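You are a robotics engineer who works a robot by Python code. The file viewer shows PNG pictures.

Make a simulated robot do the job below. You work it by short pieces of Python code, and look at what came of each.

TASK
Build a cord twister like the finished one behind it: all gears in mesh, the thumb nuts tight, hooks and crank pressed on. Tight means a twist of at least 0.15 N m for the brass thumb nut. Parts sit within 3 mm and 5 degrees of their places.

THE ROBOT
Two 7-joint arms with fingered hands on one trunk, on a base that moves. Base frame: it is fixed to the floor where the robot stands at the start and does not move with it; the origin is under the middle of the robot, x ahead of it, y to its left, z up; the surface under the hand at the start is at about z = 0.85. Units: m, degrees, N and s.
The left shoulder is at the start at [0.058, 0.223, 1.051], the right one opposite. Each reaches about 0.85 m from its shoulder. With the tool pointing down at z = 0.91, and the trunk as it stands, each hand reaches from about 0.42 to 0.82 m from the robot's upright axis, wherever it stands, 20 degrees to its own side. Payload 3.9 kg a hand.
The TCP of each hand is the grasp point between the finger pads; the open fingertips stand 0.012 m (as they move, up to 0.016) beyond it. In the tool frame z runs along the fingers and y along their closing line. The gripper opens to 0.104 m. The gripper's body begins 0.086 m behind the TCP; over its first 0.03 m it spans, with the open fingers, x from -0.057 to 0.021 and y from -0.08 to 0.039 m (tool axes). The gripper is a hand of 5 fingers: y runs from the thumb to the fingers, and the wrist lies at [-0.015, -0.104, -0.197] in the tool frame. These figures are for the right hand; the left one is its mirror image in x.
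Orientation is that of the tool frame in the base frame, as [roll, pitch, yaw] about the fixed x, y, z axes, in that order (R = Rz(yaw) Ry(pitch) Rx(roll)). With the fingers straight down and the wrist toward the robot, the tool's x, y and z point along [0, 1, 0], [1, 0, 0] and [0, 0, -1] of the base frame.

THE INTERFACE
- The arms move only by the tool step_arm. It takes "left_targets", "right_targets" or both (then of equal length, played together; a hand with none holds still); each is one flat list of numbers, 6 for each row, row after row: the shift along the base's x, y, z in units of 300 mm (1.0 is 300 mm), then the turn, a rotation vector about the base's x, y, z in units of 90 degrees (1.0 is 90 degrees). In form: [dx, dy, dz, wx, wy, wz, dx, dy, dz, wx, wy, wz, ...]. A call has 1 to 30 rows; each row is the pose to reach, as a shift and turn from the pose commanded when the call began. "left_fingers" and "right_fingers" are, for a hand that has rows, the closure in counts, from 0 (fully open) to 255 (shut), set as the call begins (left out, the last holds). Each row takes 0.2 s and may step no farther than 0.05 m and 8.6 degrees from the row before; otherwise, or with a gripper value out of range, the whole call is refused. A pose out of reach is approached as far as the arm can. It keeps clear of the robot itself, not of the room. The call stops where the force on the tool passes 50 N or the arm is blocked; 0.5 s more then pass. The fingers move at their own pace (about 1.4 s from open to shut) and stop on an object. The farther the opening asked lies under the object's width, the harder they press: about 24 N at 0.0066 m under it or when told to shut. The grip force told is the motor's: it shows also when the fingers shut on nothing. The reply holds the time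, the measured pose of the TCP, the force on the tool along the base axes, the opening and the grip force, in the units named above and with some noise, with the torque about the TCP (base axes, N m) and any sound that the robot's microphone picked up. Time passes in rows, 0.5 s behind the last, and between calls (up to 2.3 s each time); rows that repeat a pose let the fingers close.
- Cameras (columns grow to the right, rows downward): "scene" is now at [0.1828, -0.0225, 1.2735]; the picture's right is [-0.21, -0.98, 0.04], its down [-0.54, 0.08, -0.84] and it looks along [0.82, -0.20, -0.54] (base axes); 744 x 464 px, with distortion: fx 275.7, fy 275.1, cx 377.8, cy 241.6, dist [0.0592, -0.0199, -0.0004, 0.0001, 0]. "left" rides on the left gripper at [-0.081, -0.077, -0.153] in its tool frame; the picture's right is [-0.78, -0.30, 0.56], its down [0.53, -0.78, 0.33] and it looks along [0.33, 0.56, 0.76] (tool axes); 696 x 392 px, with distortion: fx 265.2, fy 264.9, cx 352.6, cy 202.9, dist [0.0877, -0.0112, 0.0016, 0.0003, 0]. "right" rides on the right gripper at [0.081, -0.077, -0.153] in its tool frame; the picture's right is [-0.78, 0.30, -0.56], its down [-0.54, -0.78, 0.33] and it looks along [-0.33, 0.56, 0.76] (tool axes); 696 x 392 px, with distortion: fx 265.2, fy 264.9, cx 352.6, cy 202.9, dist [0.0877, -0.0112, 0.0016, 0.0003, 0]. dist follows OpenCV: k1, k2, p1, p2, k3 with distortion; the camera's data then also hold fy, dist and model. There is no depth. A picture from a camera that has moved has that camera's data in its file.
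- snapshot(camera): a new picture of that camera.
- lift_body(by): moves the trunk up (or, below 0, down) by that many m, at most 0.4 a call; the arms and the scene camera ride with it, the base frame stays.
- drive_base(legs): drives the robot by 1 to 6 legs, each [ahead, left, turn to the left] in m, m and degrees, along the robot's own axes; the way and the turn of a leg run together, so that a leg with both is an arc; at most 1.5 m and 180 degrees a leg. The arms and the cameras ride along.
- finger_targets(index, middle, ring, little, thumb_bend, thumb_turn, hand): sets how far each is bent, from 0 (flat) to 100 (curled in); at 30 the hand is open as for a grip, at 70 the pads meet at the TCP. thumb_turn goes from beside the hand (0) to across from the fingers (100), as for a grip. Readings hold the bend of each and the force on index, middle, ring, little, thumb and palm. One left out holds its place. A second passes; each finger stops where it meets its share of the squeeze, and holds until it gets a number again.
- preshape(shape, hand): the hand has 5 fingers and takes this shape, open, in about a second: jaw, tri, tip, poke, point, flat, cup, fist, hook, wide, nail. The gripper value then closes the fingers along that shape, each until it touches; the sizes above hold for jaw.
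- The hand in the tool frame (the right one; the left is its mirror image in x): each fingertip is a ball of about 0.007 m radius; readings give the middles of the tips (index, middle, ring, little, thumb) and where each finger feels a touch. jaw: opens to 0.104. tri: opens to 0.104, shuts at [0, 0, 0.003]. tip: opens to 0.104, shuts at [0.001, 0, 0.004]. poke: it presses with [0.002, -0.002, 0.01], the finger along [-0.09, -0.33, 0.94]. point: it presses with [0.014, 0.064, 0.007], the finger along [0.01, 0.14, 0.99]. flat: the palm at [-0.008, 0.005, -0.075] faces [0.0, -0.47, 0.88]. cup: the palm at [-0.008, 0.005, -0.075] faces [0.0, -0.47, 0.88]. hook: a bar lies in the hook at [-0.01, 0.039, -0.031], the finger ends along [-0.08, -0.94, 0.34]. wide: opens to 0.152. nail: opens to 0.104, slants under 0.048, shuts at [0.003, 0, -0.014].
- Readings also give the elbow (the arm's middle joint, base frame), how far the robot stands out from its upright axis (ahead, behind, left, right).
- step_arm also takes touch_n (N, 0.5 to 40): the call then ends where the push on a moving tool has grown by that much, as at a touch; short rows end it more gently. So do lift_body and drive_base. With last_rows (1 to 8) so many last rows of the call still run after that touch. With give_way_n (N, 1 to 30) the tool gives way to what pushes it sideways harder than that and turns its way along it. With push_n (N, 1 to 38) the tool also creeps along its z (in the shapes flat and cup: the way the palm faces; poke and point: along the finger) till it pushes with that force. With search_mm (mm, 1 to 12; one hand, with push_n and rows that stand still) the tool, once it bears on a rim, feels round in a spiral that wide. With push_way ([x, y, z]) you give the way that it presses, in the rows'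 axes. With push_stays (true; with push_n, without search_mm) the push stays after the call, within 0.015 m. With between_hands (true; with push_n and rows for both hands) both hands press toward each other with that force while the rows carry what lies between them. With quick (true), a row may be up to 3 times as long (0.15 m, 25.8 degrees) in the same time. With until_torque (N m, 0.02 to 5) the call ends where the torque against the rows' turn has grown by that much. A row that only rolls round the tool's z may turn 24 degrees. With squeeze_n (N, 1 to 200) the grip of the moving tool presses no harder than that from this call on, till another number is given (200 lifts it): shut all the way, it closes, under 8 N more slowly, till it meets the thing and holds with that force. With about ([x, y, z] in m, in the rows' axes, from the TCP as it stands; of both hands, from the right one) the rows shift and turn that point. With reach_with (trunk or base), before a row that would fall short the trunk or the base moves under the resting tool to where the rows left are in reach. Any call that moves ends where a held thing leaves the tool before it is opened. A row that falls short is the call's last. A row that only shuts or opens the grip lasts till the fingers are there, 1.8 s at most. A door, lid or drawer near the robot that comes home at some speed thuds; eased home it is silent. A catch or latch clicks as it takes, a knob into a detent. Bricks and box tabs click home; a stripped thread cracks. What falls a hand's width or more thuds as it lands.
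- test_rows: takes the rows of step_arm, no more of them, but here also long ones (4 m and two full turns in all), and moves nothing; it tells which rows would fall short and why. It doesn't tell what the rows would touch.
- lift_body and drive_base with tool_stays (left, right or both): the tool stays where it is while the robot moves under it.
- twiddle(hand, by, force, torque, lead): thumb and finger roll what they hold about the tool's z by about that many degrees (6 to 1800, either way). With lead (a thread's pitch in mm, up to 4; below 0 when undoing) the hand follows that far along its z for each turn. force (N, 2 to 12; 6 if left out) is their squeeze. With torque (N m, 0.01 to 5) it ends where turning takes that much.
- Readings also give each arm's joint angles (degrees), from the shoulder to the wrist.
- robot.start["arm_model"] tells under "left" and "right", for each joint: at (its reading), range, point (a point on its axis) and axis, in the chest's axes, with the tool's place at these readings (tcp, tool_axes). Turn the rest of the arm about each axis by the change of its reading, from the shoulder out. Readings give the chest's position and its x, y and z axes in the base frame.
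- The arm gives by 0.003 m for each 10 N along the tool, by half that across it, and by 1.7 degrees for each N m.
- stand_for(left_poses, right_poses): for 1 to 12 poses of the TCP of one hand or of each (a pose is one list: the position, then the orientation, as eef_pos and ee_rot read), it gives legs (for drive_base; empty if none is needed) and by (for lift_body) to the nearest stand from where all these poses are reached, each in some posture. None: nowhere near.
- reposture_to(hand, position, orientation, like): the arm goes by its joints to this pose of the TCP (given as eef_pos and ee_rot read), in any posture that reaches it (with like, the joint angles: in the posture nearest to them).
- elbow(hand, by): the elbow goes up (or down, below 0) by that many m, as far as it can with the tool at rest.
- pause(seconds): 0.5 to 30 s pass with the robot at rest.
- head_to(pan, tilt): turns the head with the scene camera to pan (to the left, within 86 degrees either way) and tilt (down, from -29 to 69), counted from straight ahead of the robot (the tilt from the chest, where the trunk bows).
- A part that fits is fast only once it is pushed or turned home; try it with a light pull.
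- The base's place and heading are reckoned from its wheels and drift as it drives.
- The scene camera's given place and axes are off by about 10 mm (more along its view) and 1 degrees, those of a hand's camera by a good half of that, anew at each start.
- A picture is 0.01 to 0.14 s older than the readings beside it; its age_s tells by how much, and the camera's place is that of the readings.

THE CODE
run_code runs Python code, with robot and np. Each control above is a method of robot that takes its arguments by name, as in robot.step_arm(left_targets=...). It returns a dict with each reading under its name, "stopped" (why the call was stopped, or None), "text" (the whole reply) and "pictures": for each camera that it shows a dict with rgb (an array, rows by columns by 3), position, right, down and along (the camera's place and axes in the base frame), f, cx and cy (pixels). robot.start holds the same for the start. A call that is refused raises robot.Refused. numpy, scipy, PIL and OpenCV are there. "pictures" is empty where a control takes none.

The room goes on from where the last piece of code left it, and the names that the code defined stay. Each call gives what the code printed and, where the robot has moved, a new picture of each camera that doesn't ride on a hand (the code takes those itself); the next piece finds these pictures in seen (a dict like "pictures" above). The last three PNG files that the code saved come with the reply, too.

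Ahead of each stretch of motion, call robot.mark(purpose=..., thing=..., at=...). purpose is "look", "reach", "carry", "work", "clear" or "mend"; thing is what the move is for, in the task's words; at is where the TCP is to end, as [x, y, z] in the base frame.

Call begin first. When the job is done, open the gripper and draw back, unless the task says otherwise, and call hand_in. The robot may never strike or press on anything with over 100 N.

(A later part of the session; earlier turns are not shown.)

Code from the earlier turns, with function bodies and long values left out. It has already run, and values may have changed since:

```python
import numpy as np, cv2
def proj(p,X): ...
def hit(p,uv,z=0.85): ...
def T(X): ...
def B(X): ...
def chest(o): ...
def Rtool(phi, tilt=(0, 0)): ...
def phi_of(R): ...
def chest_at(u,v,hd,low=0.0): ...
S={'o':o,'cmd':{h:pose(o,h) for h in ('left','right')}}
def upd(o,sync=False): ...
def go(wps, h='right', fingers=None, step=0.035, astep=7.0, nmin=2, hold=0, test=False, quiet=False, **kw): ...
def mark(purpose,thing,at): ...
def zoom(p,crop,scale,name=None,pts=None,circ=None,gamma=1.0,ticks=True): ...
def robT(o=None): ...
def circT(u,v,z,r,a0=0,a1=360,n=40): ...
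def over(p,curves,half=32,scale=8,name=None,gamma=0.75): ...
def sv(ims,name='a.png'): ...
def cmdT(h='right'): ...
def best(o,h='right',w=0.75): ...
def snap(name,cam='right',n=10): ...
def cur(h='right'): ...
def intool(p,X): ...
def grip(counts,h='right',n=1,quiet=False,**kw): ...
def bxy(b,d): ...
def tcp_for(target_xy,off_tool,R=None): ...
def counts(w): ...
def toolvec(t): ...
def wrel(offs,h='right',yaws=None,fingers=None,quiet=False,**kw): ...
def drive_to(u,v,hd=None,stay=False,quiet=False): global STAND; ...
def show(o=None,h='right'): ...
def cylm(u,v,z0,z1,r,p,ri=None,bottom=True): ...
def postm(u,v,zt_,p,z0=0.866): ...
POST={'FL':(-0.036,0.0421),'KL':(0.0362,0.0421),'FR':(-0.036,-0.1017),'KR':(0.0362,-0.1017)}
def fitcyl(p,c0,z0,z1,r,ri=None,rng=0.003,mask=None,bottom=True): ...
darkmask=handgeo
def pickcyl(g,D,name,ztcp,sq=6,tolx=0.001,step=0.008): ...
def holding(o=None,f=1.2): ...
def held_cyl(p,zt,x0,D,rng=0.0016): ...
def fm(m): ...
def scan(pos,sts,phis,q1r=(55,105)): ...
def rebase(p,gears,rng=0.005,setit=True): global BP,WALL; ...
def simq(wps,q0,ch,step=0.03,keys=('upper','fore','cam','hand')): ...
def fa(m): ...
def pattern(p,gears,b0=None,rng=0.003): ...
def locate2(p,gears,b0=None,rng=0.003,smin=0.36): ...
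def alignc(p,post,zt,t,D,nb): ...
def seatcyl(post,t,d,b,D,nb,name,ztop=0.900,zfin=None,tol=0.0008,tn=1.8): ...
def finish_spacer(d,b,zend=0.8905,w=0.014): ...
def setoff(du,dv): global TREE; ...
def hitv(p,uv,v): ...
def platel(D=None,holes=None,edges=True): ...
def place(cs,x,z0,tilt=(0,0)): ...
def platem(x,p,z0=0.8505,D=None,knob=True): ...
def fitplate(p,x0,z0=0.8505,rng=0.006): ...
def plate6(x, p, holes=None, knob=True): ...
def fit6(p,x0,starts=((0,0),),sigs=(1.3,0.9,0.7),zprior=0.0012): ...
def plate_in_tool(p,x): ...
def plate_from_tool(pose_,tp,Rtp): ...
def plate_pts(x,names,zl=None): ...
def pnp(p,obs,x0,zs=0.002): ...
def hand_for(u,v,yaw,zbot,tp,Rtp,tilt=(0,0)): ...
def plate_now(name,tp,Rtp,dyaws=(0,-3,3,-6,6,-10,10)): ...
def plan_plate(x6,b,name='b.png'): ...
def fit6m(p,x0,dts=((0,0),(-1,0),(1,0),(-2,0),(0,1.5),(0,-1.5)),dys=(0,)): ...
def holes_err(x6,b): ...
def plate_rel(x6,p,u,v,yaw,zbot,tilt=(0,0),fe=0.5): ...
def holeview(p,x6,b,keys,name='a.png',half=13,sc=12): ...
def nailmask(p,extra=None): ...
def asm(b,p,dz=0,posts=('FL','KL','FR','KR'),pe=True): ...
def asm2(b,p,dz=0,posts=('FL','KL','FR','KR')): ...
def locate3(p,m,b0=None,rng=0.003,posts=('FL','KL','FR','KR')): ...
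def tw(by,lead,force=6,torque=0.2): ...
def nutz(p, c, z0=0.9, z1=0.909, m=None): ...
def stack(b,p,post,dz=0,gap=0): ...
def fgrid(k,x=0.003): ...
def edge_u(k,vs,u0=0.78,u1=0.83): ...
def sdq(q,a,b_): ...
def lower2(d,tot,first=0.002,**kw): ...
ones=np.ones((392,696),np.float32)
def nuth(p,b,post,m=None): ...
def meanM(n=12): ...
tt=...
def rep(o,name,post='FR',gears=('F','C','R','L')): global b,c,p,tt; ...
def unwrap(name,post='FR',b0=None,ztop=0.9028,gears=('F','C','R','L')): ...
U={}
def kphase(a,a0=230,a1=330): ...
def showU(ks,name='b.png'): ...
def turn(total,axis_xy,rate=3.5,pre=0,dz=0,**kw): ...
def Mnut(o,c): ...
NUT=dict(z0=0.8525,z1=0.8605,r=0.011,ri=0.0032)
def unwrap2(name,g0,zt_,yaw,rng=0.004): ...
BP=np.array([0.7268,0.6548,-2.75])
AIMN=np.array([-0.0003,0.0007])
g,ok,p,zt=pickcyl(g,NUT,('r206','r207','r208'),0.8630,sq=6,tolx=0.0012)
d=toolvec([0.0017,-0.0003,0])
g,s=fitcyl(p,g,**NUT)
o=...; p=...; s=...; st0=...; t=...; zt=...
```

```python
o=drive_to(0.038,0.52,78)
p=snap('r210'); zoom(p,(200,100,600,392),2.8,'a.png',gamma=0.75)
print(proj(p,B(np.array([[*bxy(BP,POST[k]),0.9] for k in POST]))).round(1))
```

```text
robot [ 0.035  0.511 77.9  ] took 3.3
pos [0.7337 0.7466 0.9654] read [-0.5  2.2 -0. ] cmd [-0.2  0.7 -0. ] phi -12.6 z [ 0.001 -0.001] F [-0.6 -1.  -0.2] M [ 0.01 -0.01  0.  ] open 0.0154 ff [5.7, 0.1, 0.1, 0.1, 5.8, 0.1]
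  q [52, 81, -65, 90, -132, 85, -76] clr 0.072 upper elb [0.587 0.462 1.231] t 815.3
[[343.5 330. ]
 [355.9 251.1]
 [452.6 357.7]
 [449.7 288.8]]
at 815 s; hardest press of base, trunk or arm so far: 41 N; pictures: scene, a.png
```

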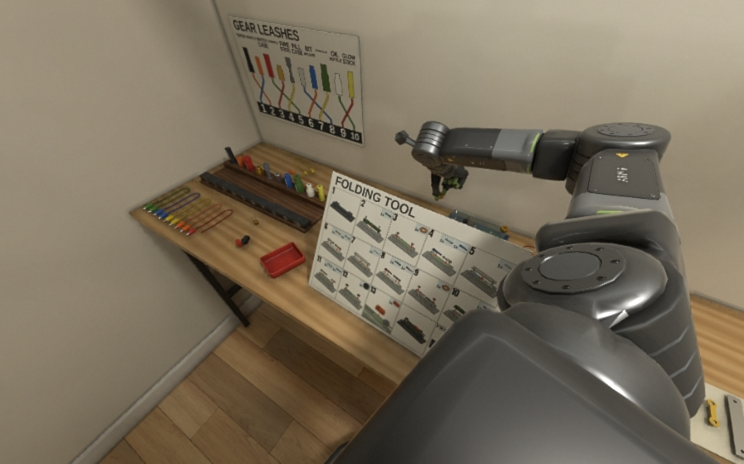

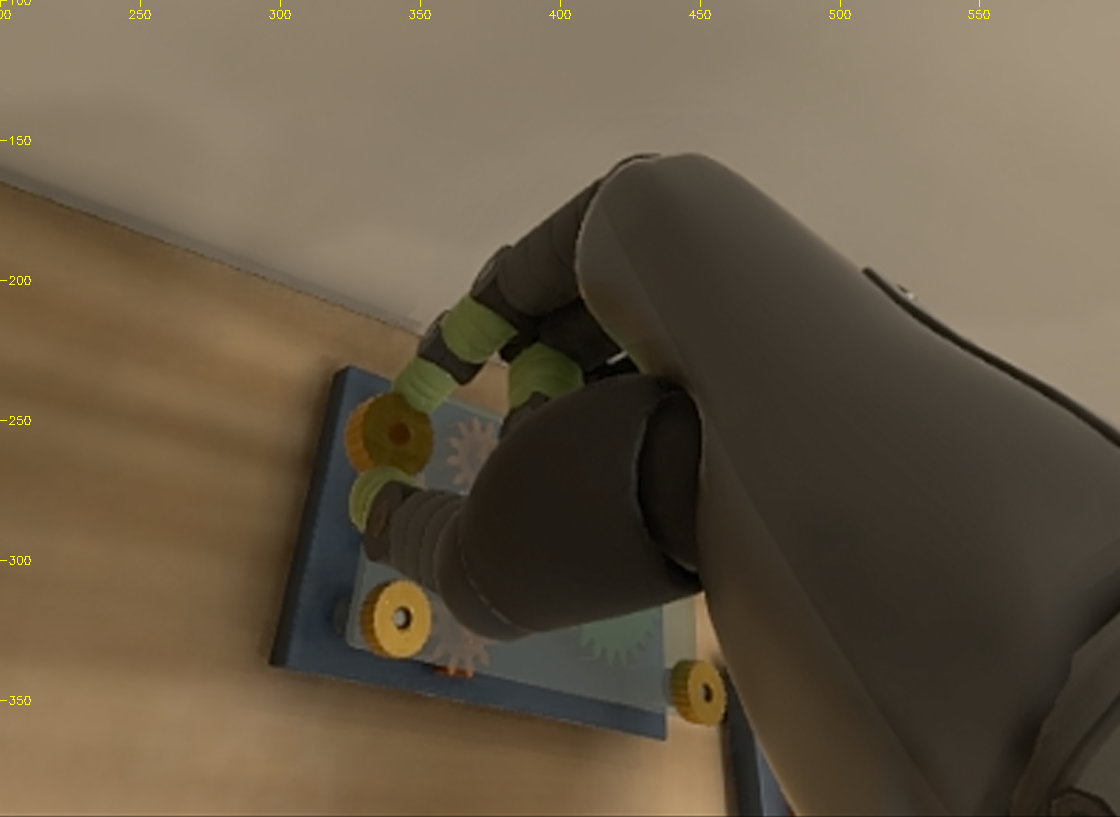

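```python
def fitnut(p,g0,zt_=0.9028,rng=0.004): return fitcyl(p,g0,zt_-0.008,zt_,0.011,0.0032,rng=rng,mask=ones)
gFL,s1=fitnut(p,T(hit(p,np.array([[343.5,320.7]]),0.9028))[0]); gFR,s2=fitnut(p,T(hit(p,np.array([[452.5,347.3]]),0.9028))[0]); dv_=gFL-gFR; yaw=-np.degrees(np.arctan2(dv_[0],dv_[1])); print(gFL,gFR,s1,s2,np.linalg.norm(dv_),yaw,edge_u('r210',[0.76,0.8,0.85]))
yaw=0.5*yaw+0.5*-2.45; b0=np.r_[0,0,yaw]; BP=np.r_[gFL-bxy(b0,POST['FL']),yaw]; print(BP,bxy(BP,POST['KL']))
zt=0.002; t,s,cv=held_cyl(p,zt,t,NUT); print(t)
c=bxy(BP,POST['KL']); xy=tcp_for(c,t,Rtool(-5)); mark('carry','thumb nut',[*xy,0.909])
wps=[((xy[0]-0.006,xy[1]+0.012,0.942),-7),((*xy,0.927),-5)]
q3,m=simq(wps+[((*xy,0.905),5),((*xy,0.905),-48)],o['right_joint angles'],chest(o)); print(q3.round(),fa(m))
o=go(wps,step=0.02)
p=snap('r211'); zoom(p,(230,170,430,392),4.5,'a.png',circ=[proj(p,B(c_)) for c_ in postm(*c,0.9,p,0.891)+[circT(*c,0.886,0.007,n=30),circT(*gFL,0.9028,0.011,n=30)]],gamma=0.7); zoom(p,(300,225,370,295),9,'b.png',gamma=0.7);
```

```text
[0.69986192 0.70098517] [0.69562002 0.55753453] 0.7331139944979402 0.7229949098202476 0.14351334539701235 -1.6937691516737061 [0.8212, 0.82, 0.8188]
[ 0.73431633  0.65761118 -2.07188458] [0.77201472 0.6983749 ]
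[0.00113577 0.00147459 0.00200144]
[  50.   72.  -66.   68. -127.   92.  -56.] 0.042u e0.000 j6:22 q6:55 dq7 up42 fo81 ha111 ca150 fi189 wa11
pos [0.7717 0.6961 0.9272] read [-0.7  0.3 -0.3] cmd [-1.3  1.3 -0.2] phi -5.1 z [ 0.001 -0.001] F [-0.4  0.5 -0.3] M [ 0.01 -0.   -0.02] open 0.0154 ff [5.6, 0.0, 0.1, 0.0, 5.9, 0.1]
  q [44, 88, -69, 88, -131, 66, -80] clr 0.091 wall elb [0.586 0.428 1.252] t 816.9
at 817 s; hardest press of base, trunk or arm so far: 41 N; pictures: scene, a.png, b.png
```

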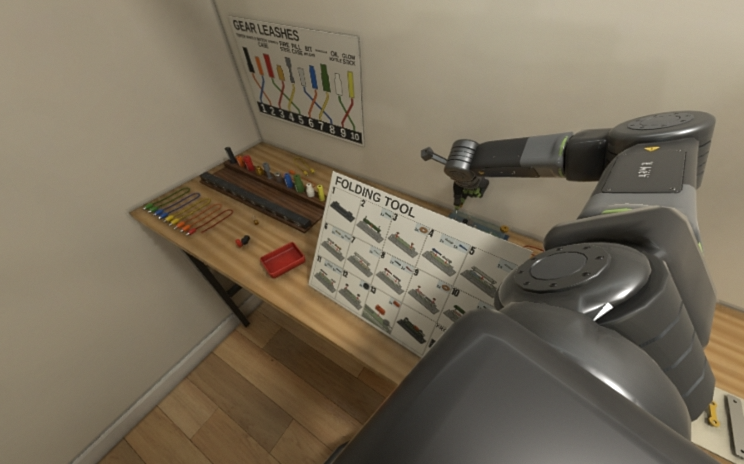

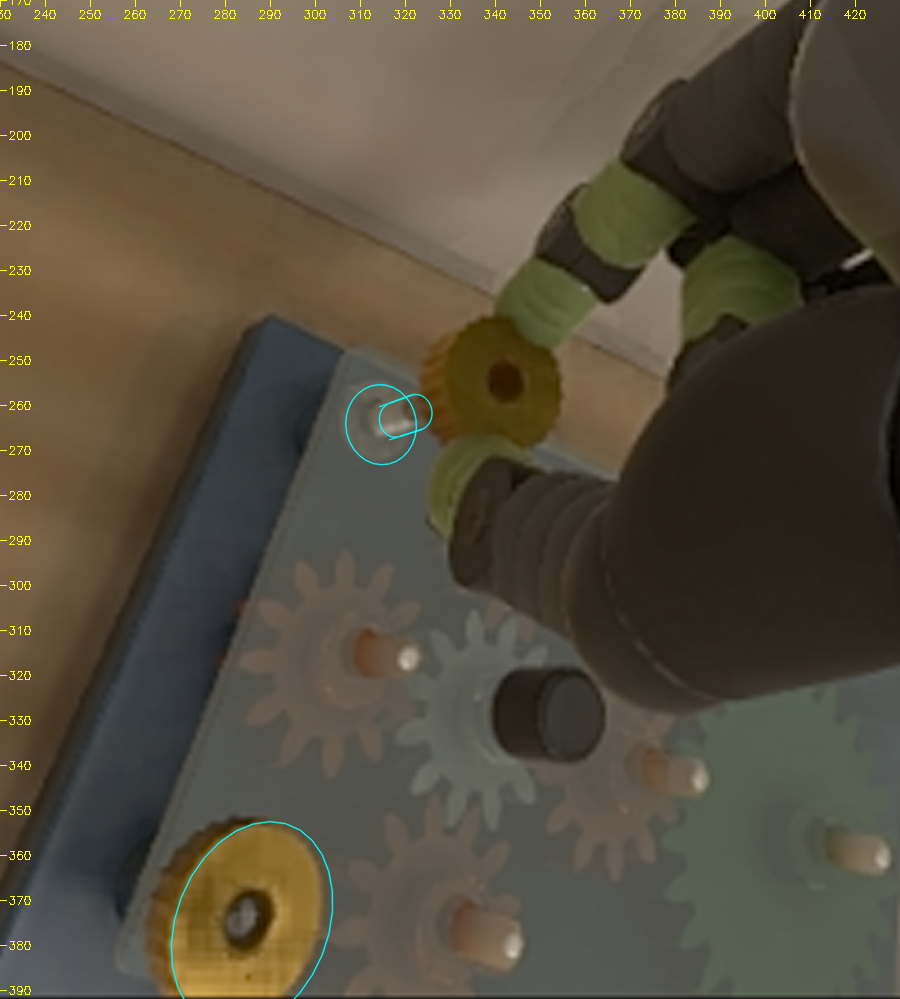

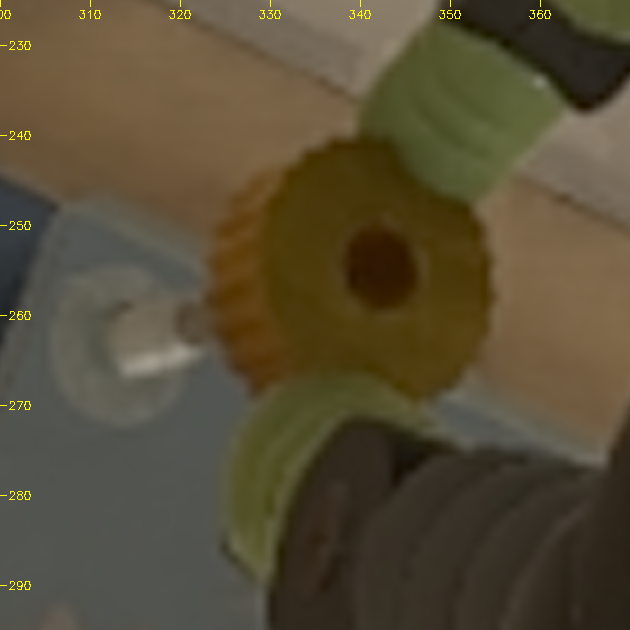

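```python
GL=['L','C','F','R','G']
d,t,b,cs=alignc(p,'KL',zt,t,NUT,GL); BP=b[:3].copy(); zoom(p,(290,235,350,295),9,'c.png',circ=[proj(p,B(c_)) for c_ in cs],gamma=0.7)
if np.linalg.norm(d)<0.005:
    e=(cmdT()-cur()); dd=d-0.5*e[:2]; dz=(0.9125+b[3]+zt)-cur()[2]-0.5*e[2]
    o=wrel([(dd[0]*0.6,dd[1]*0.6,dz*0.5),(dd[0],dd[1],dz*0.9),(dd[0],dd[1],dz)])
    p=snap('r212'); d,t,b,cs=alignc(p,'KL',zt,t,NUT,GL)
    ims=[zoom(p,(300,225,370,295),9,circ=[proj(p,B(c_)) for c_ in cs],gamma=0.7)]
    if np.linalg.norm(d)<0.002 and holding():
        o=lower2(d*0.8,0.0075,first=0.001,touch_n=2.2); print(o.get('right_touch'))
        p=snap('r213'); d,t,b,cs=alignc(p,'KL',zt,t,NUT,GL); print(nuth(p,b,'KL',darkmask(p)))
        ims.append(zoom(p,(300,225,370,295),9,circ=[proj(p,B(c_)) for c_ in cs],gamma=0.7))
    sv(ims); zoom(p,(300,225,370,295),9,'b.png',gamma=0.7);
```

```text
base [ 0.7343  0.6589 -2.0524 -0.0003]  L0.30 C0.33 F0.21 R0.25 G0.09 res 0.05 | held [0.001 0.001 0.002] 0.45 bottom z (base frame) 0.9176 MOVE [-0.79  2.73]
pos [0.7707 0.6993 0.9133] read [-0.8  0.5 -0.9] cmd [-0.4  0.2  0.8] phi -5.2 z [-0.    -0.002] F [ 0.4 -0.5  0.1] M [-0.01 -0.01 -0.02] open 0.0154 ff [5.6, 0.1, 0.1, 0.0, 5.8, 0.1]
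  q [43, 87, -70, 86, -132, 65, -79] clr 0.087 upper elb [0.586 0.434 1.245] t 817.7
base [ 0.7337  0.659  -2.0346 -0.    ]  L0.30 C0.25 F0.19 R0.22 G0.07 res 0.02 | held [0.001  0.0009 0.002 ] 0.42 bottom z (base frame) 0.9033 MOVE [-0.34 -0.39]
pos [0.7711 0.6984 0.9081] read [-0.6  1.9 -1.3] cmd [-0.2  0.6 -0.4] phi -5.3 z [ 0.002 -0.003] F [ 0.6 -0.7  0.6] M [0.02 0.02 0.01] open 0.0153 ff [6.3, 0.1, 0.0, 0.0, 5.2, 0.0]
  q [43, 86, -70, 86, -133, 64, -79] clr 0.086 upper elb [0.586 0.435 1.243] t 819.8
  STOPPED: stopped in row 7 (right hand): the force on the tool changed by as much as was asked; the commanded pose now l
[[0.0003, 0.0105, 0.0045], None, None, None, [-0.0007, -0.0089, 0.0028]]
base [ 0.7349  0.6581 -2.0524  0.    ]  L0.27 C0.23 F0.20 R0.21 G0.07 res 0.00 | held [0.0003 0.0013 0.002 ] 0.44 bottom z (base frame) 0.8981 MOVE [0.1 0.3]
(0.43, 0.9064)
at 820 s; hardest press of base, trunk or arm so far: 41 N; pictures: scene, c.png, a.png, b.png
```

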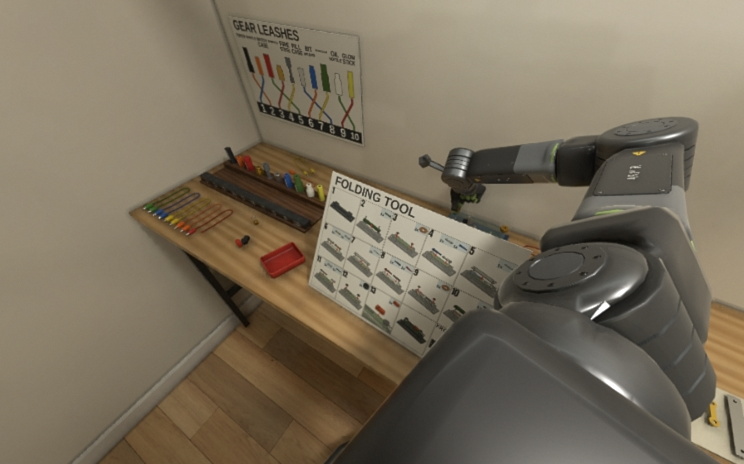

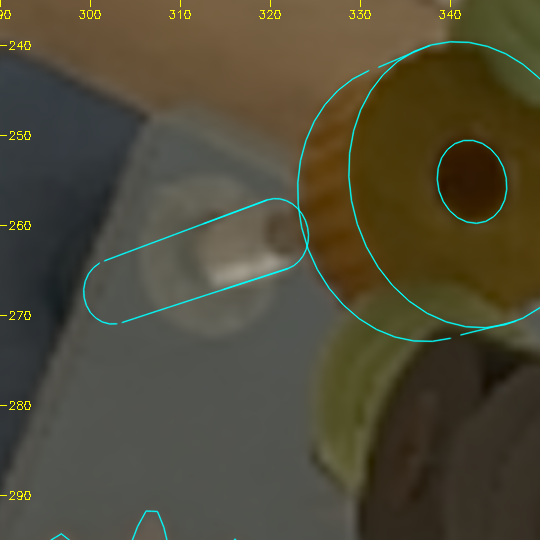

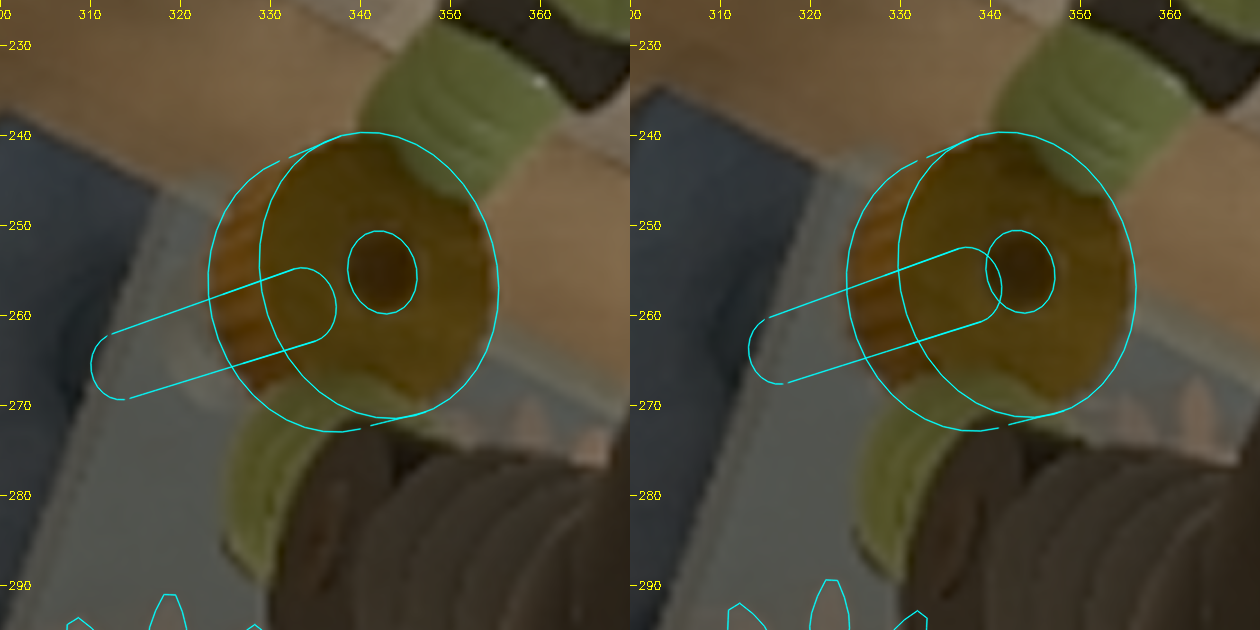

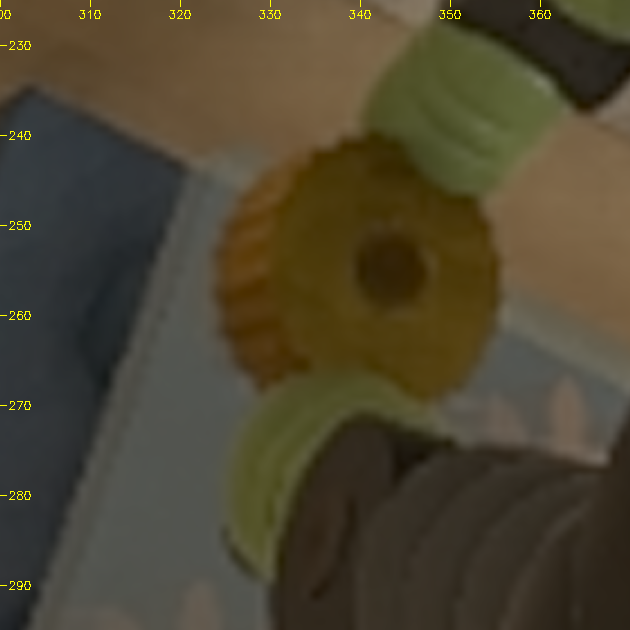

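```python
mark('work','thumb nut',cur()-[0,0,0.002]); BP=np.array([0.7343,0.6587,-2.1])
locate2.__defaults__=(None,0.003,0.19)
GL=('L','C','F','R')
o=tw(900,0.7,force=6,torque=0.06)
def repKL(o,name):
    global p,b,tt,c
    p=snap(name); b,cs,msg=locate2(p,list(GL),smin=0.19); c=bxy(b,POST['KL']); h=nuth(p,b,'KL',darkmask(p)); tt=intool(p,(*c,h[1]+b[3])); g_,s_=fitnut(p,c,h[1]+b[3],0.001)
    U[name]=unwrap2(name,g_,h[1]+b[3],b[2],0.0008); ph=kphase(U[name][0],255,335)
    print(name,b.round(4),msg,'top',h,'in tool',(tt*1e3).round(1),'phase',ph); return h[1],ph[0]
repKL(o,'r214'); sv([over(p,cylm(*c,0.895+b[3],0.903+b[3],0.011,p,0.0032),40,8),zoom(p,(300,215,380,295),8,gamma=0.6)])
```

```text
pos [0.7704 0.6997 0.9059] read [-0.1  1.2 -0.7] cmd [-0.   0.4 -0.2] phi -5.2 z [ 0.001 -0.002] F [-0.3 -0.5  0.8] M [ 0.04 -0.02  0.  ] open 0.0235 ff [0.1, 0.0, 0.0, 0.1, 0.0, 0.0]
  q [43, 86, -70, 86, -133, 64, -78] clr 0.085 upper elb [0.586 0.436 1.242] t 859.7
{'stopped': None, 'fingers rolled': 898.0, 'strokes': 20}
 [0.0044, 0.0191, 0.0049] [-0.0053, -0.0195, 0.0029]
r214 [ 0.7349  0.6586 -2.0496 -0.0002]  L0.25 C0.21 F0.20 R0.19 res 0.04 top (0.56, 0.9028) in tool [-0.   2.2  3.3] phase (6.1, 2.16)
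at 860 s; hardest press of base, trunk or arm so far: 41 N; pictures: scene, a.png
```

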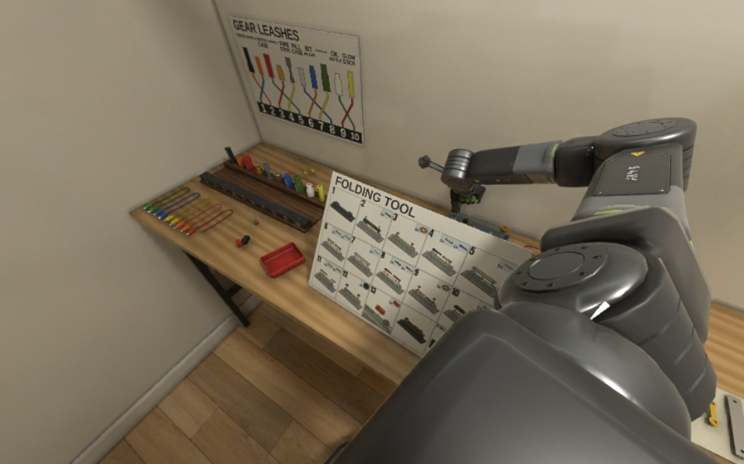

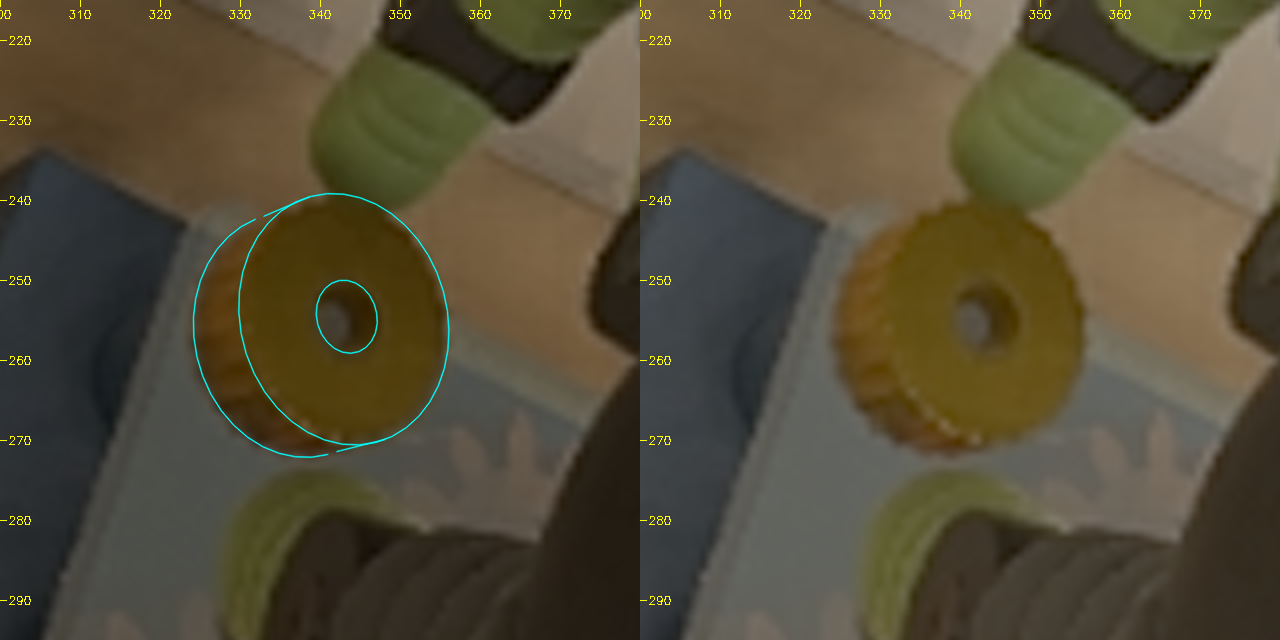

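```python
mark('work','thumb nut',cur()-[0,0,0.0005])
prev=6.1; same=0
for i in range(12):
    t0=S['o']['t']; o=upd(robot.twiddle(hand='right',by=37.5,force=7,torque=0.06,lead=0.8)); S['cmd']['right']=best(o,'right',0.5)
    ph=phi_of(best(o)[1]); print(i,'dt %.1f'%(o['t']-t0),o['fingers rolled'],o['strokes'],o['stopped'],'phi %.1f'%ph,cur().round(4),end=' ')
    h,k_=repKL(o,'r215_%d'%i); dphase=abs((k_-prev+7.5)%15-7.5); prev=k_
    same=same+1 if dphase<2.0 else 0
    if o['stopped'] or abs(ph+5)>3 or same>=2: break
show(o); sv([over(p,cylm(*c,0.895+b[3],0.903+b[3],0.011,p,0.0032),40,8),zoom(p,(300,215,380,295),8,gamma=0.6)])
```

```text
0 dt 7.3 42.0 2 None phi -5.2 [0.7703 0.6997 0.9059] r215_0 [ 0.7348  0.6586 -2.0463 -0.0002]  L0.26 C0.21 F0.20 R0.19 res 0.04 top (0.59, 0.9026) in tool [-0.1  2.2  3.5] phase (9.4, 2.27)
1 dt 7.0 42.0 2 None phi -5.2 [0.7707 0.6993 0.9054] r215_1 [ 0.7347  0.6582 -2.0553 -0.0001]  L0.26 C0.21 F0.19 R0.20 res 0.03 top (0.56, 0.9026) in tool [-0.1  1.6  2.9] phase (11.9, 2.22)
2 dt 7.0 42.0 2 None phi -5.2 [0.7709 0.6998 0.9059] r215_2 [ 0.7348  0.6585 -2.0738 -0.0002]  L0.26 C0.22 F0.19 R0.20 res 0.04 top (0.52, 0.9028) in tool [-0.3  1.7  3.3] phase (10.5, 2.03)
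3 dt 7.2 41.0 2 None phi -5.2 [0.7708 0.6992 0.9054] r215_3 [ 0.7346  0.6584 -2.0646 -0.0001]  L0.26 C0.21 F0.19 R0.20 res 0.03 top (0.57, 0.9026) in tool [0.1 1.6 2.9] phase (6.1, 1.42)
4 dt 7.0 39.0 2 None phi -5.2 [0.7707 0.6992 0.9054] r215_4 [ 0.7346  0.6584 -2.0601 -0.0001]  L0.26 C0.21 F0.19 R0.20 res 0.03 top (0.57, 0.9024) in tool [0.1 1.6 3.1] phase (1.9, 1.87)
5 dt 7.1 40.0 2 None phi -5.2 [0.7708 0.6992 0.9054] r215_5 [ 0.7346  0.6584 -2.061  -0.0001]  L0.26 C0.21 F0.19 R0.19 res 0.03 top (0.6, 0.902) in tool [0.1 1.5 3.6] phase (0.4, 2.47)
6 dt 7.3 35.0 2 the twist at the wrist rose to the torque asked for phi -5.2 [0.7708 0.6992 0.9054] r215_6 [ 0.7346  0.6582 -2.042  -0.0002]  L0.25 C0.21 F0.19 R0.20 res 0.04 top (0.6, 0.9024) in tool [-0.1  1.5  3.2] phase (14.8, 1.91)
pos [0.7708 0.6992 0.9054] read [-0.1  1.7 -0.5] cmd [-0.   0.6 -0.2] phi -5.2 z [ 0.001 -0.002] F [0.4 0.6 0.5] M [0.01 0.01 0.  ] open 0.0262 ff [0.0, 0.1, 0.0, 0.1, 0.1, 0.1]
  q [43, 86, -70, 86, -133, 64, -78] clr 0.085 upper elb [0.586 0.436 1.241] t 909.6
  STOPPED: the twist at the wrist rose to the torque asked for
at 910 s; hardest press of base, trunk or arm so far: 41 N; pictures: scene, a.png
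```

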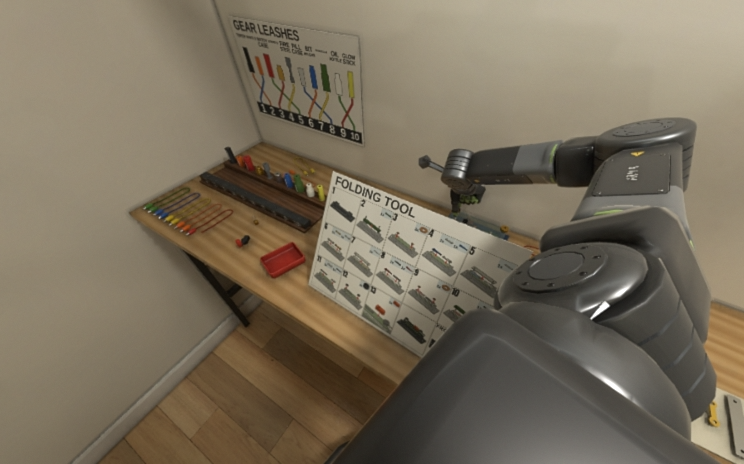

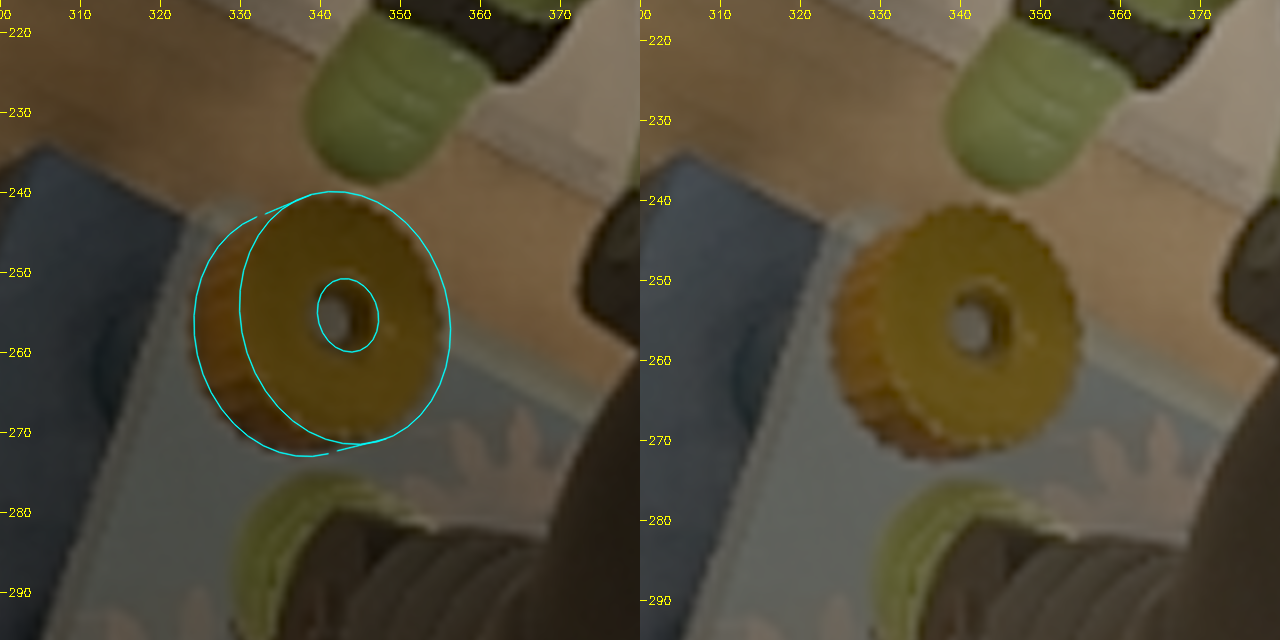

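```python
BP=np.array([0.7346,0.6584,-2.06]); c=bxy(BP,POST['KL']); ZN=0.9024
mark('reach','thumb nut',[c[0],c[1],0.905])
o=wrel([(0,0,0.008),(-0.005,0,0.018),(-0.018,0,0.024),(-0.028,0,0.025)],fingers=counts(0.03),quiet=True)
o=upd(robot.preshape(shape='tri',hand='right')); S['cmd']['right']=best(o,'right',0.5)
xy=tcp_for(c,AIMN,Rtool(-3))
o=go([((xy[0]-0.024,xy[1],0.929),-5),((xy[0]-0.012,xy[1],0.925),-4),((xy[0]-0.001,xy[1],0.918),-3)],fingers=counts(0.029),step=0.0045,touch_n=4)
repKL(o,'r216'); tt=intool(p,(*c,ZN+b[3])); print(tt)
d=toolvec([tt[0]-AIMN[0],tt[1]-AIMN[1],0]); e=cmdT()-cur(); dd=d-0.4*e; dz=-(tt[2]-0.0028)-0.4*e[2]
if np.linalg.norm(d)<0.005 and not o['stopped']:
    o=wrel([(dd[0]*0.8,dd[1]*0.8,dz*0.35),(dd[0],dd[1],dz*0.8),(dd[0],dd[1],dz)])
    repKL(o,'r217'); tt=intool(p,(*c,ZN+b[3])); print(tt)
sv([over(p,cylm(*c,ZN-0.008+b[3],ZN+b[3],0.011,p,0.0032),40,8),zoom(p,(300,215,380,295),8,gamma=0.6)])
```

```text
pos [0.7703 0.6998 0.9171] read [-1.   1.5 -1.5] cmd [ 0.3 -0.3  0.9] phi -2.7 z [-0.007  0.006] F [ 0.2 -0.7  0.1] M [-0.01 -0.03  0.01] open 0.0271 ff [0.0, 0.0, 0.0, 0.1, 0.1, 0.0]
  q [42, 88, -69, 87, -132, 63, -81] clr 0.092 upper elb [0.586 0.429 1.25 ] t 914.1
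r216 [ 0.7349  0.6583 -2.0051 -0.0002]  L0.25 C0.22 F0.19 R0.20 res 0.03 top (0.57, 0.9022) in tool [-0.7  2.4 15.1] phase (14.8, 1.32)
[-0.00066937  0.00236795  0.01492701]
pos [0.7704 0.6999 0.9068] read [-0.1  2.1 -2.1] cmd [ 1.7 -0.8 -1.3] phi -2.7 z [-0.001  0.004] F [-3.  -1.1  0. ] M [ 0.02 -0.12 -0.02] open 0.0271 ff [0.0, 2.7, 0.0, 0.0, 0.1, 0.0]
  q [42, 87, -69, 86, -133, 62, -80] clr 0.089 upper elb [0.583 0.433 1.246] t 915.4
r217 [ 0.7338  0.6577 -2.0288  0.0001]  L0.22 C0.22 F0.17 R0.21 res 0.03 top (0.59, 0.9024) in tool [-1.5  1.1  4.3] phase (14.0, 2.06)
[-0.00146562  0.00111762  0.00426248]
at 915 s; hardest press of base, trunk or arm so far: 41 N; pictures: scene, a.png
```

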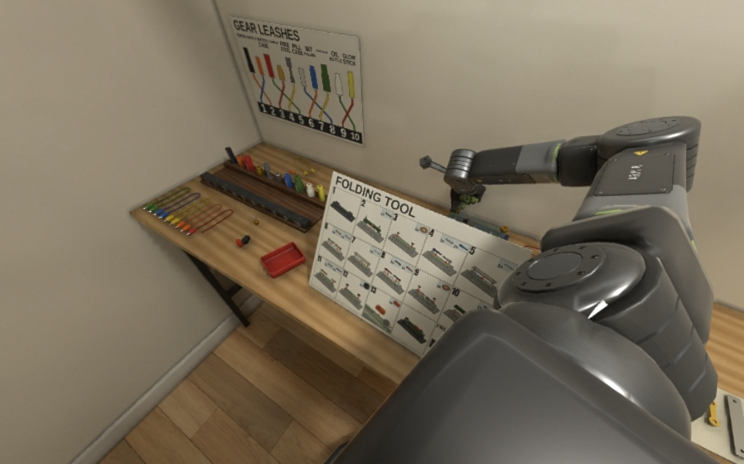

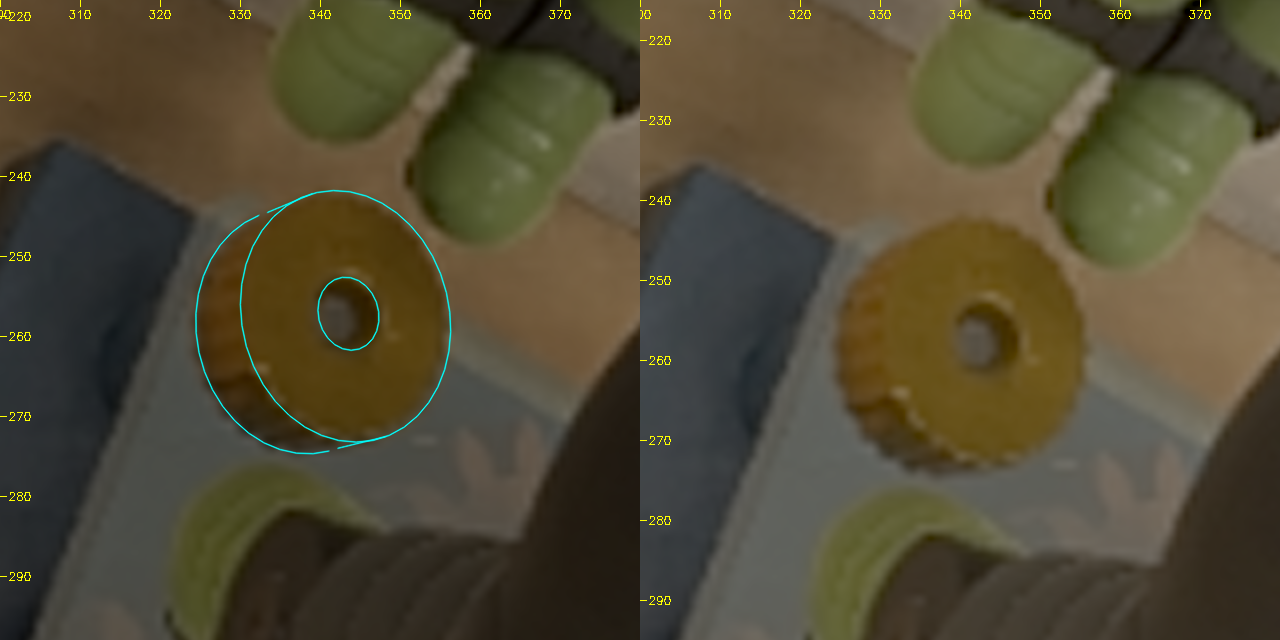

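```python
o=wrel([(-0.001,-0.0006,-0.0008),(-0.001,-0.0008,-0.0013)],yaws=[-3,-5],fingers=counts(0.022),squeeze_n=6)
o=grip(255,squeeze_n=6); print(np.array(o['right_fingertips'])[[0,1,4]],o.get('right_touch'))
repKL(o,'r218'); tt=intool(p,(*c,ZN+b[3])); print(tt)
sv([over(p,cylm(*c,ZN-0.008+b[3],ZN+b[3],0.011,p,0.0032),40,8),zoom(p,(300,215,380,295),8,gamma=0.6)])
```

```text
pos [0.7696 0.6992 0.9043] read [ 0.3  1.7 -2.2] cmd [ 1.5 -0.9 -0.1] phi -7.6 z [-0.001  0.003] F [-0.8  0.6  0.7] M [ 0.02 -0.02  0.  ] open 0.0212 ff [0.0, 0.0, 0.0, 0.0, 0.3, 0.0]
  q [42, 85, -69, 85, -132, 65, -77] clr 0.083 upper elb [0.584 0.439 1.24 ] t 916.4
pos [0.7707 0.699  0.9036] read [-0.2  1.1 -0.4] cmd [ 0.5 -0.6  0.6] phi -7.6 z [-0.001  0.004] F [-1.5 -1.4  0.3] M [0.01 0.11 0.  ] open 0.0061 ff [1.5, 0.4, 0.0, 0.0, 3.2, 0.0]
  q [42, 85, -69, 85, -132, 65, -77] clr 0.082 upper elb [0.585 0.439 1.239] t 917.5
[[ 0.0087  0.0098  0.0037]
 [-0.009   0.0087  0.0036]
 [-0.0009 -0.0125  0.003 ]] [[0.0077, 0.0081, 0.0045], [-0.004, 0.0081, 0.0094], None, None, [-0.0003, -0.0101, 0.0027]]
r218 [ 0.7335  0.6593 -1.985  -0.0004]  L0.28 C0.24 F0.20 R0.21 res 0.07 top (0.23, 0.9024) in tool [1.2 0.4 1.5] phase (4.7, 0.7)
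[0.00123208 0.00035113 0.00154912]
at 918 s; hardest press of base, trunk or arm so far: 41 N; pictures: scene, a.png
```

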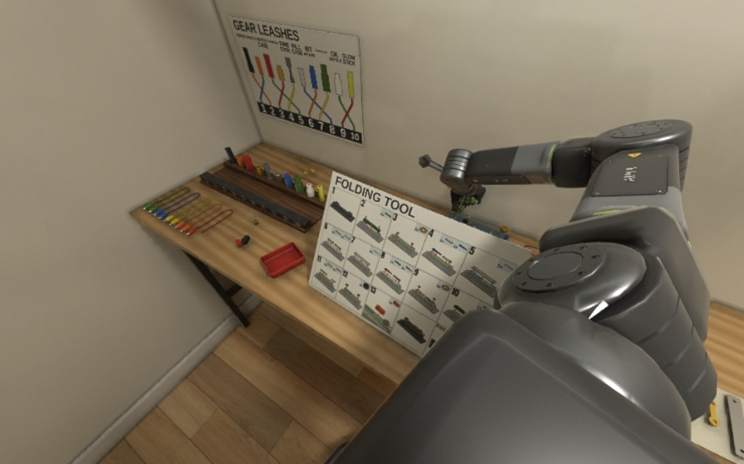

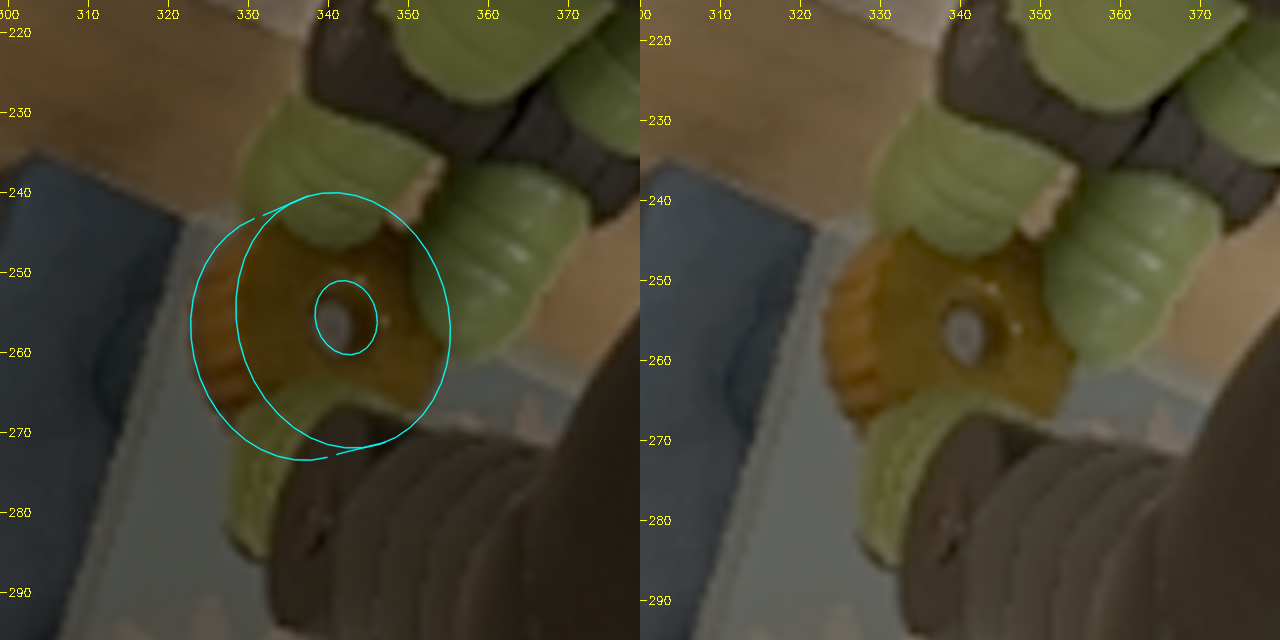

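```python
mark('mend','thumb nut',cur()+[0,0,0.0015])
o=wrel([(0,0,0),(-0.0004,0.0004,0.0005),(-0.0004,0.0008,0.0012),(-0.0004,0.0008,0.0012)],fingers=counts(0.0255),squeeze_n=6)
repKL(o,'r219'); tt=intool(p,(*c,ZN+b[3])); print(tt)
if 0.0024<tt[2]<0.0045:
    o=grip(255,squeeze_n=6); print(np.array(o['right_fingertips'])[[0,1,4]],o.get('right_touch'))
    repKL(o,'r220'); tt=intool(p,(*c,ZN+b[3])); print(tt)
sv([over(p,cylm(*c,ZN-0.008+b[3],ZN+b[3],0.011,p,0.0032),40,8),zoom(p,(300,215,380,295),8,gamma=0.6)])
```

```text
pos [0.77   0.6995 0.9063] read [ 0.2  0.1 -0.9] cmd [ 0.8 -0.4 -0.9] phi -7.6 z [-0.001  0.005] F [0.6 0.8 0.3] M [ 0.01  0.02 -0.02] open 0.0239 ff [0.1, 0.0, 0.0, 0.0, 0.0, 0.1]
  q [42, 86, -69, 85, -132, 66, -77] clr 0.083 upper elb [0.585 0.438 1.24 ] t 919.5
r219 [ 0.7343  0.6584 -2.0311  0.    ]  L0.22 C0.19 F0.21 R0.18 res 0.02 top (0.57, 0.9022) in tool [-0.1  2.1  4.1] phase (9.7, 1.31)
[-0.00011344  0.00205034  0.00388515]
pos [0.7702 0.6988 0.9057] read [ 0.4  0.8 -0.6] cmd [ 0.5  0.4 -0.3] phi -7.6 z [-0.001  0.003] F [ 0.4 -0.7  0.3] M [-0.   -0.03  0.02] open 0.0142 ff [3.7, 1.7, 0.1, 0.0, 4.5, 0.0]
  q [42, 86, -69, 85, -132, 66, -77] clr 0.083 upper elb [0.585 0.438 1.24 ] t 920.5
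[[ 0.0091  0.013   0.0043]
 [-0.0094  0.013   0.0041]
 [-0.0003 -0.0154  0.0035]] [[0.0072, 0.0089, 0.0037], [-0.0055, 0.0091, 0.0034], None, None, [0.0001, -0.0101, 0.0028]]
r220 [ 0.7336  0.6577 -2.021  -0.0002]  L0.27 C0.22 F0.20 R0.21 res 0.05 top (0.32, 0.902) in tool [-0.2  1.1  3.9] phase (9.0, 1.36)
[-0.000176    0.00110023  0.00345222]
at 920 s; hardest press of base, trunk or arm so far: 41 N; pictures: scene, a.png
```

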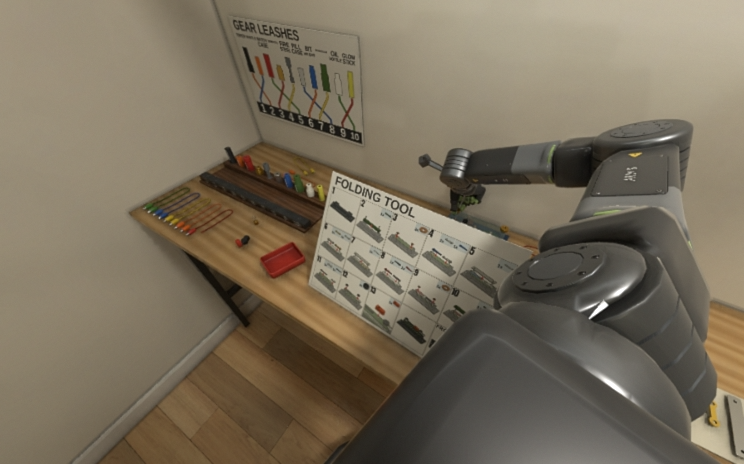

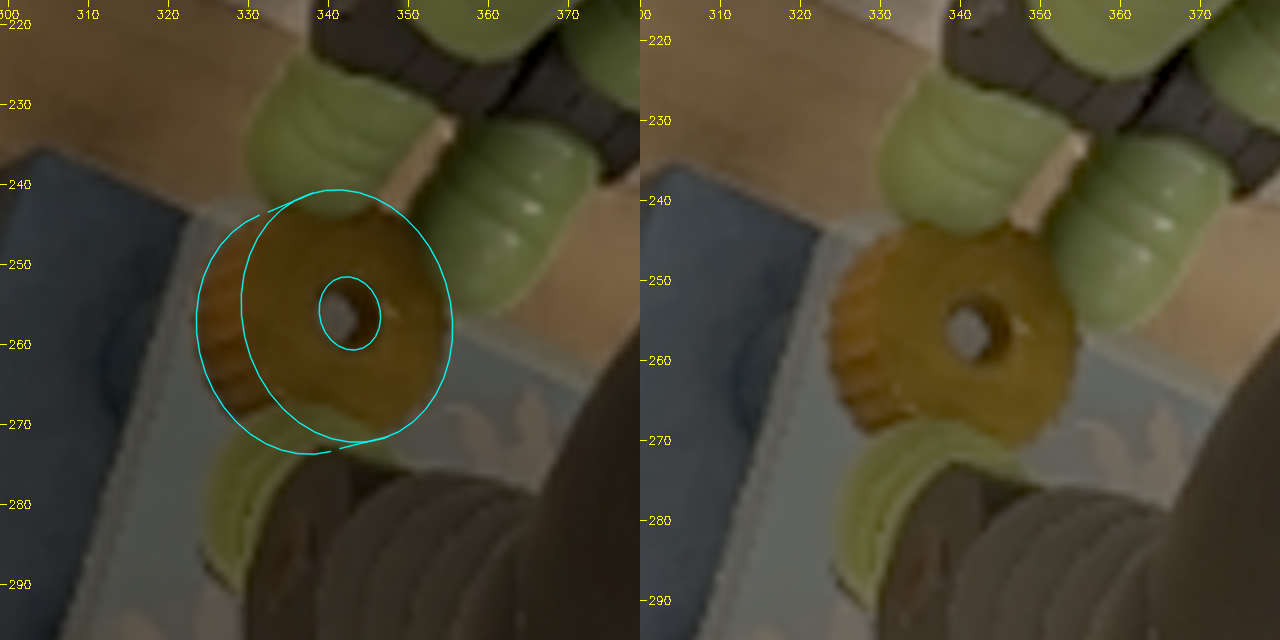

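```python
mark('work','thumb nut',cur()); c=bxy(b,POST['KL'])
o=turn(-40,c,pre=2,rate=4,fingers=counts(0.004),squeeze_n=21,until_torque=0.21); print(o['stopped'],Mnut(o,c),np.array(o['right_fingertips'])[[0,1,4]],o.get('right_touch'))
p=snap('r221'); zoom(p,(280,200,400,320),6,'a.png',gamma=0.6);
```

```text
pos [0.7695 0.702  0.9056] read [-0.5  0.3 -0.6] cmd [ 1.6 -2.2 -0.2] phi -47.5 z [-0.004 -0.   ] F [-0.8 -0.6 -0.4] M [-0.01  0.02  0.08] open 0.0104 ff [14.0, 11.3, 0.0, 0.0, 19.6, 0.0]
  q [48, 72, -64, 68, -128, 92, -57] clr 0.012 wall elb [0.579 0.502 1.195] t 923.3
None 0.084 [[ 0.0101  0.0098  0.0044]
 [-0.0086  0.013   0.0038]
 [-0.0017 -0.0133  0.0022]] [[0.0073, 0.0083, 0.0042], [-0.0045, 0.0105, 0.0054], None, None, [-0.0014, -0.0086, 0.0025]]
at 923 s; hardest press of base, trunk or arm so far: 41 N; pictures: scene, a.png
```

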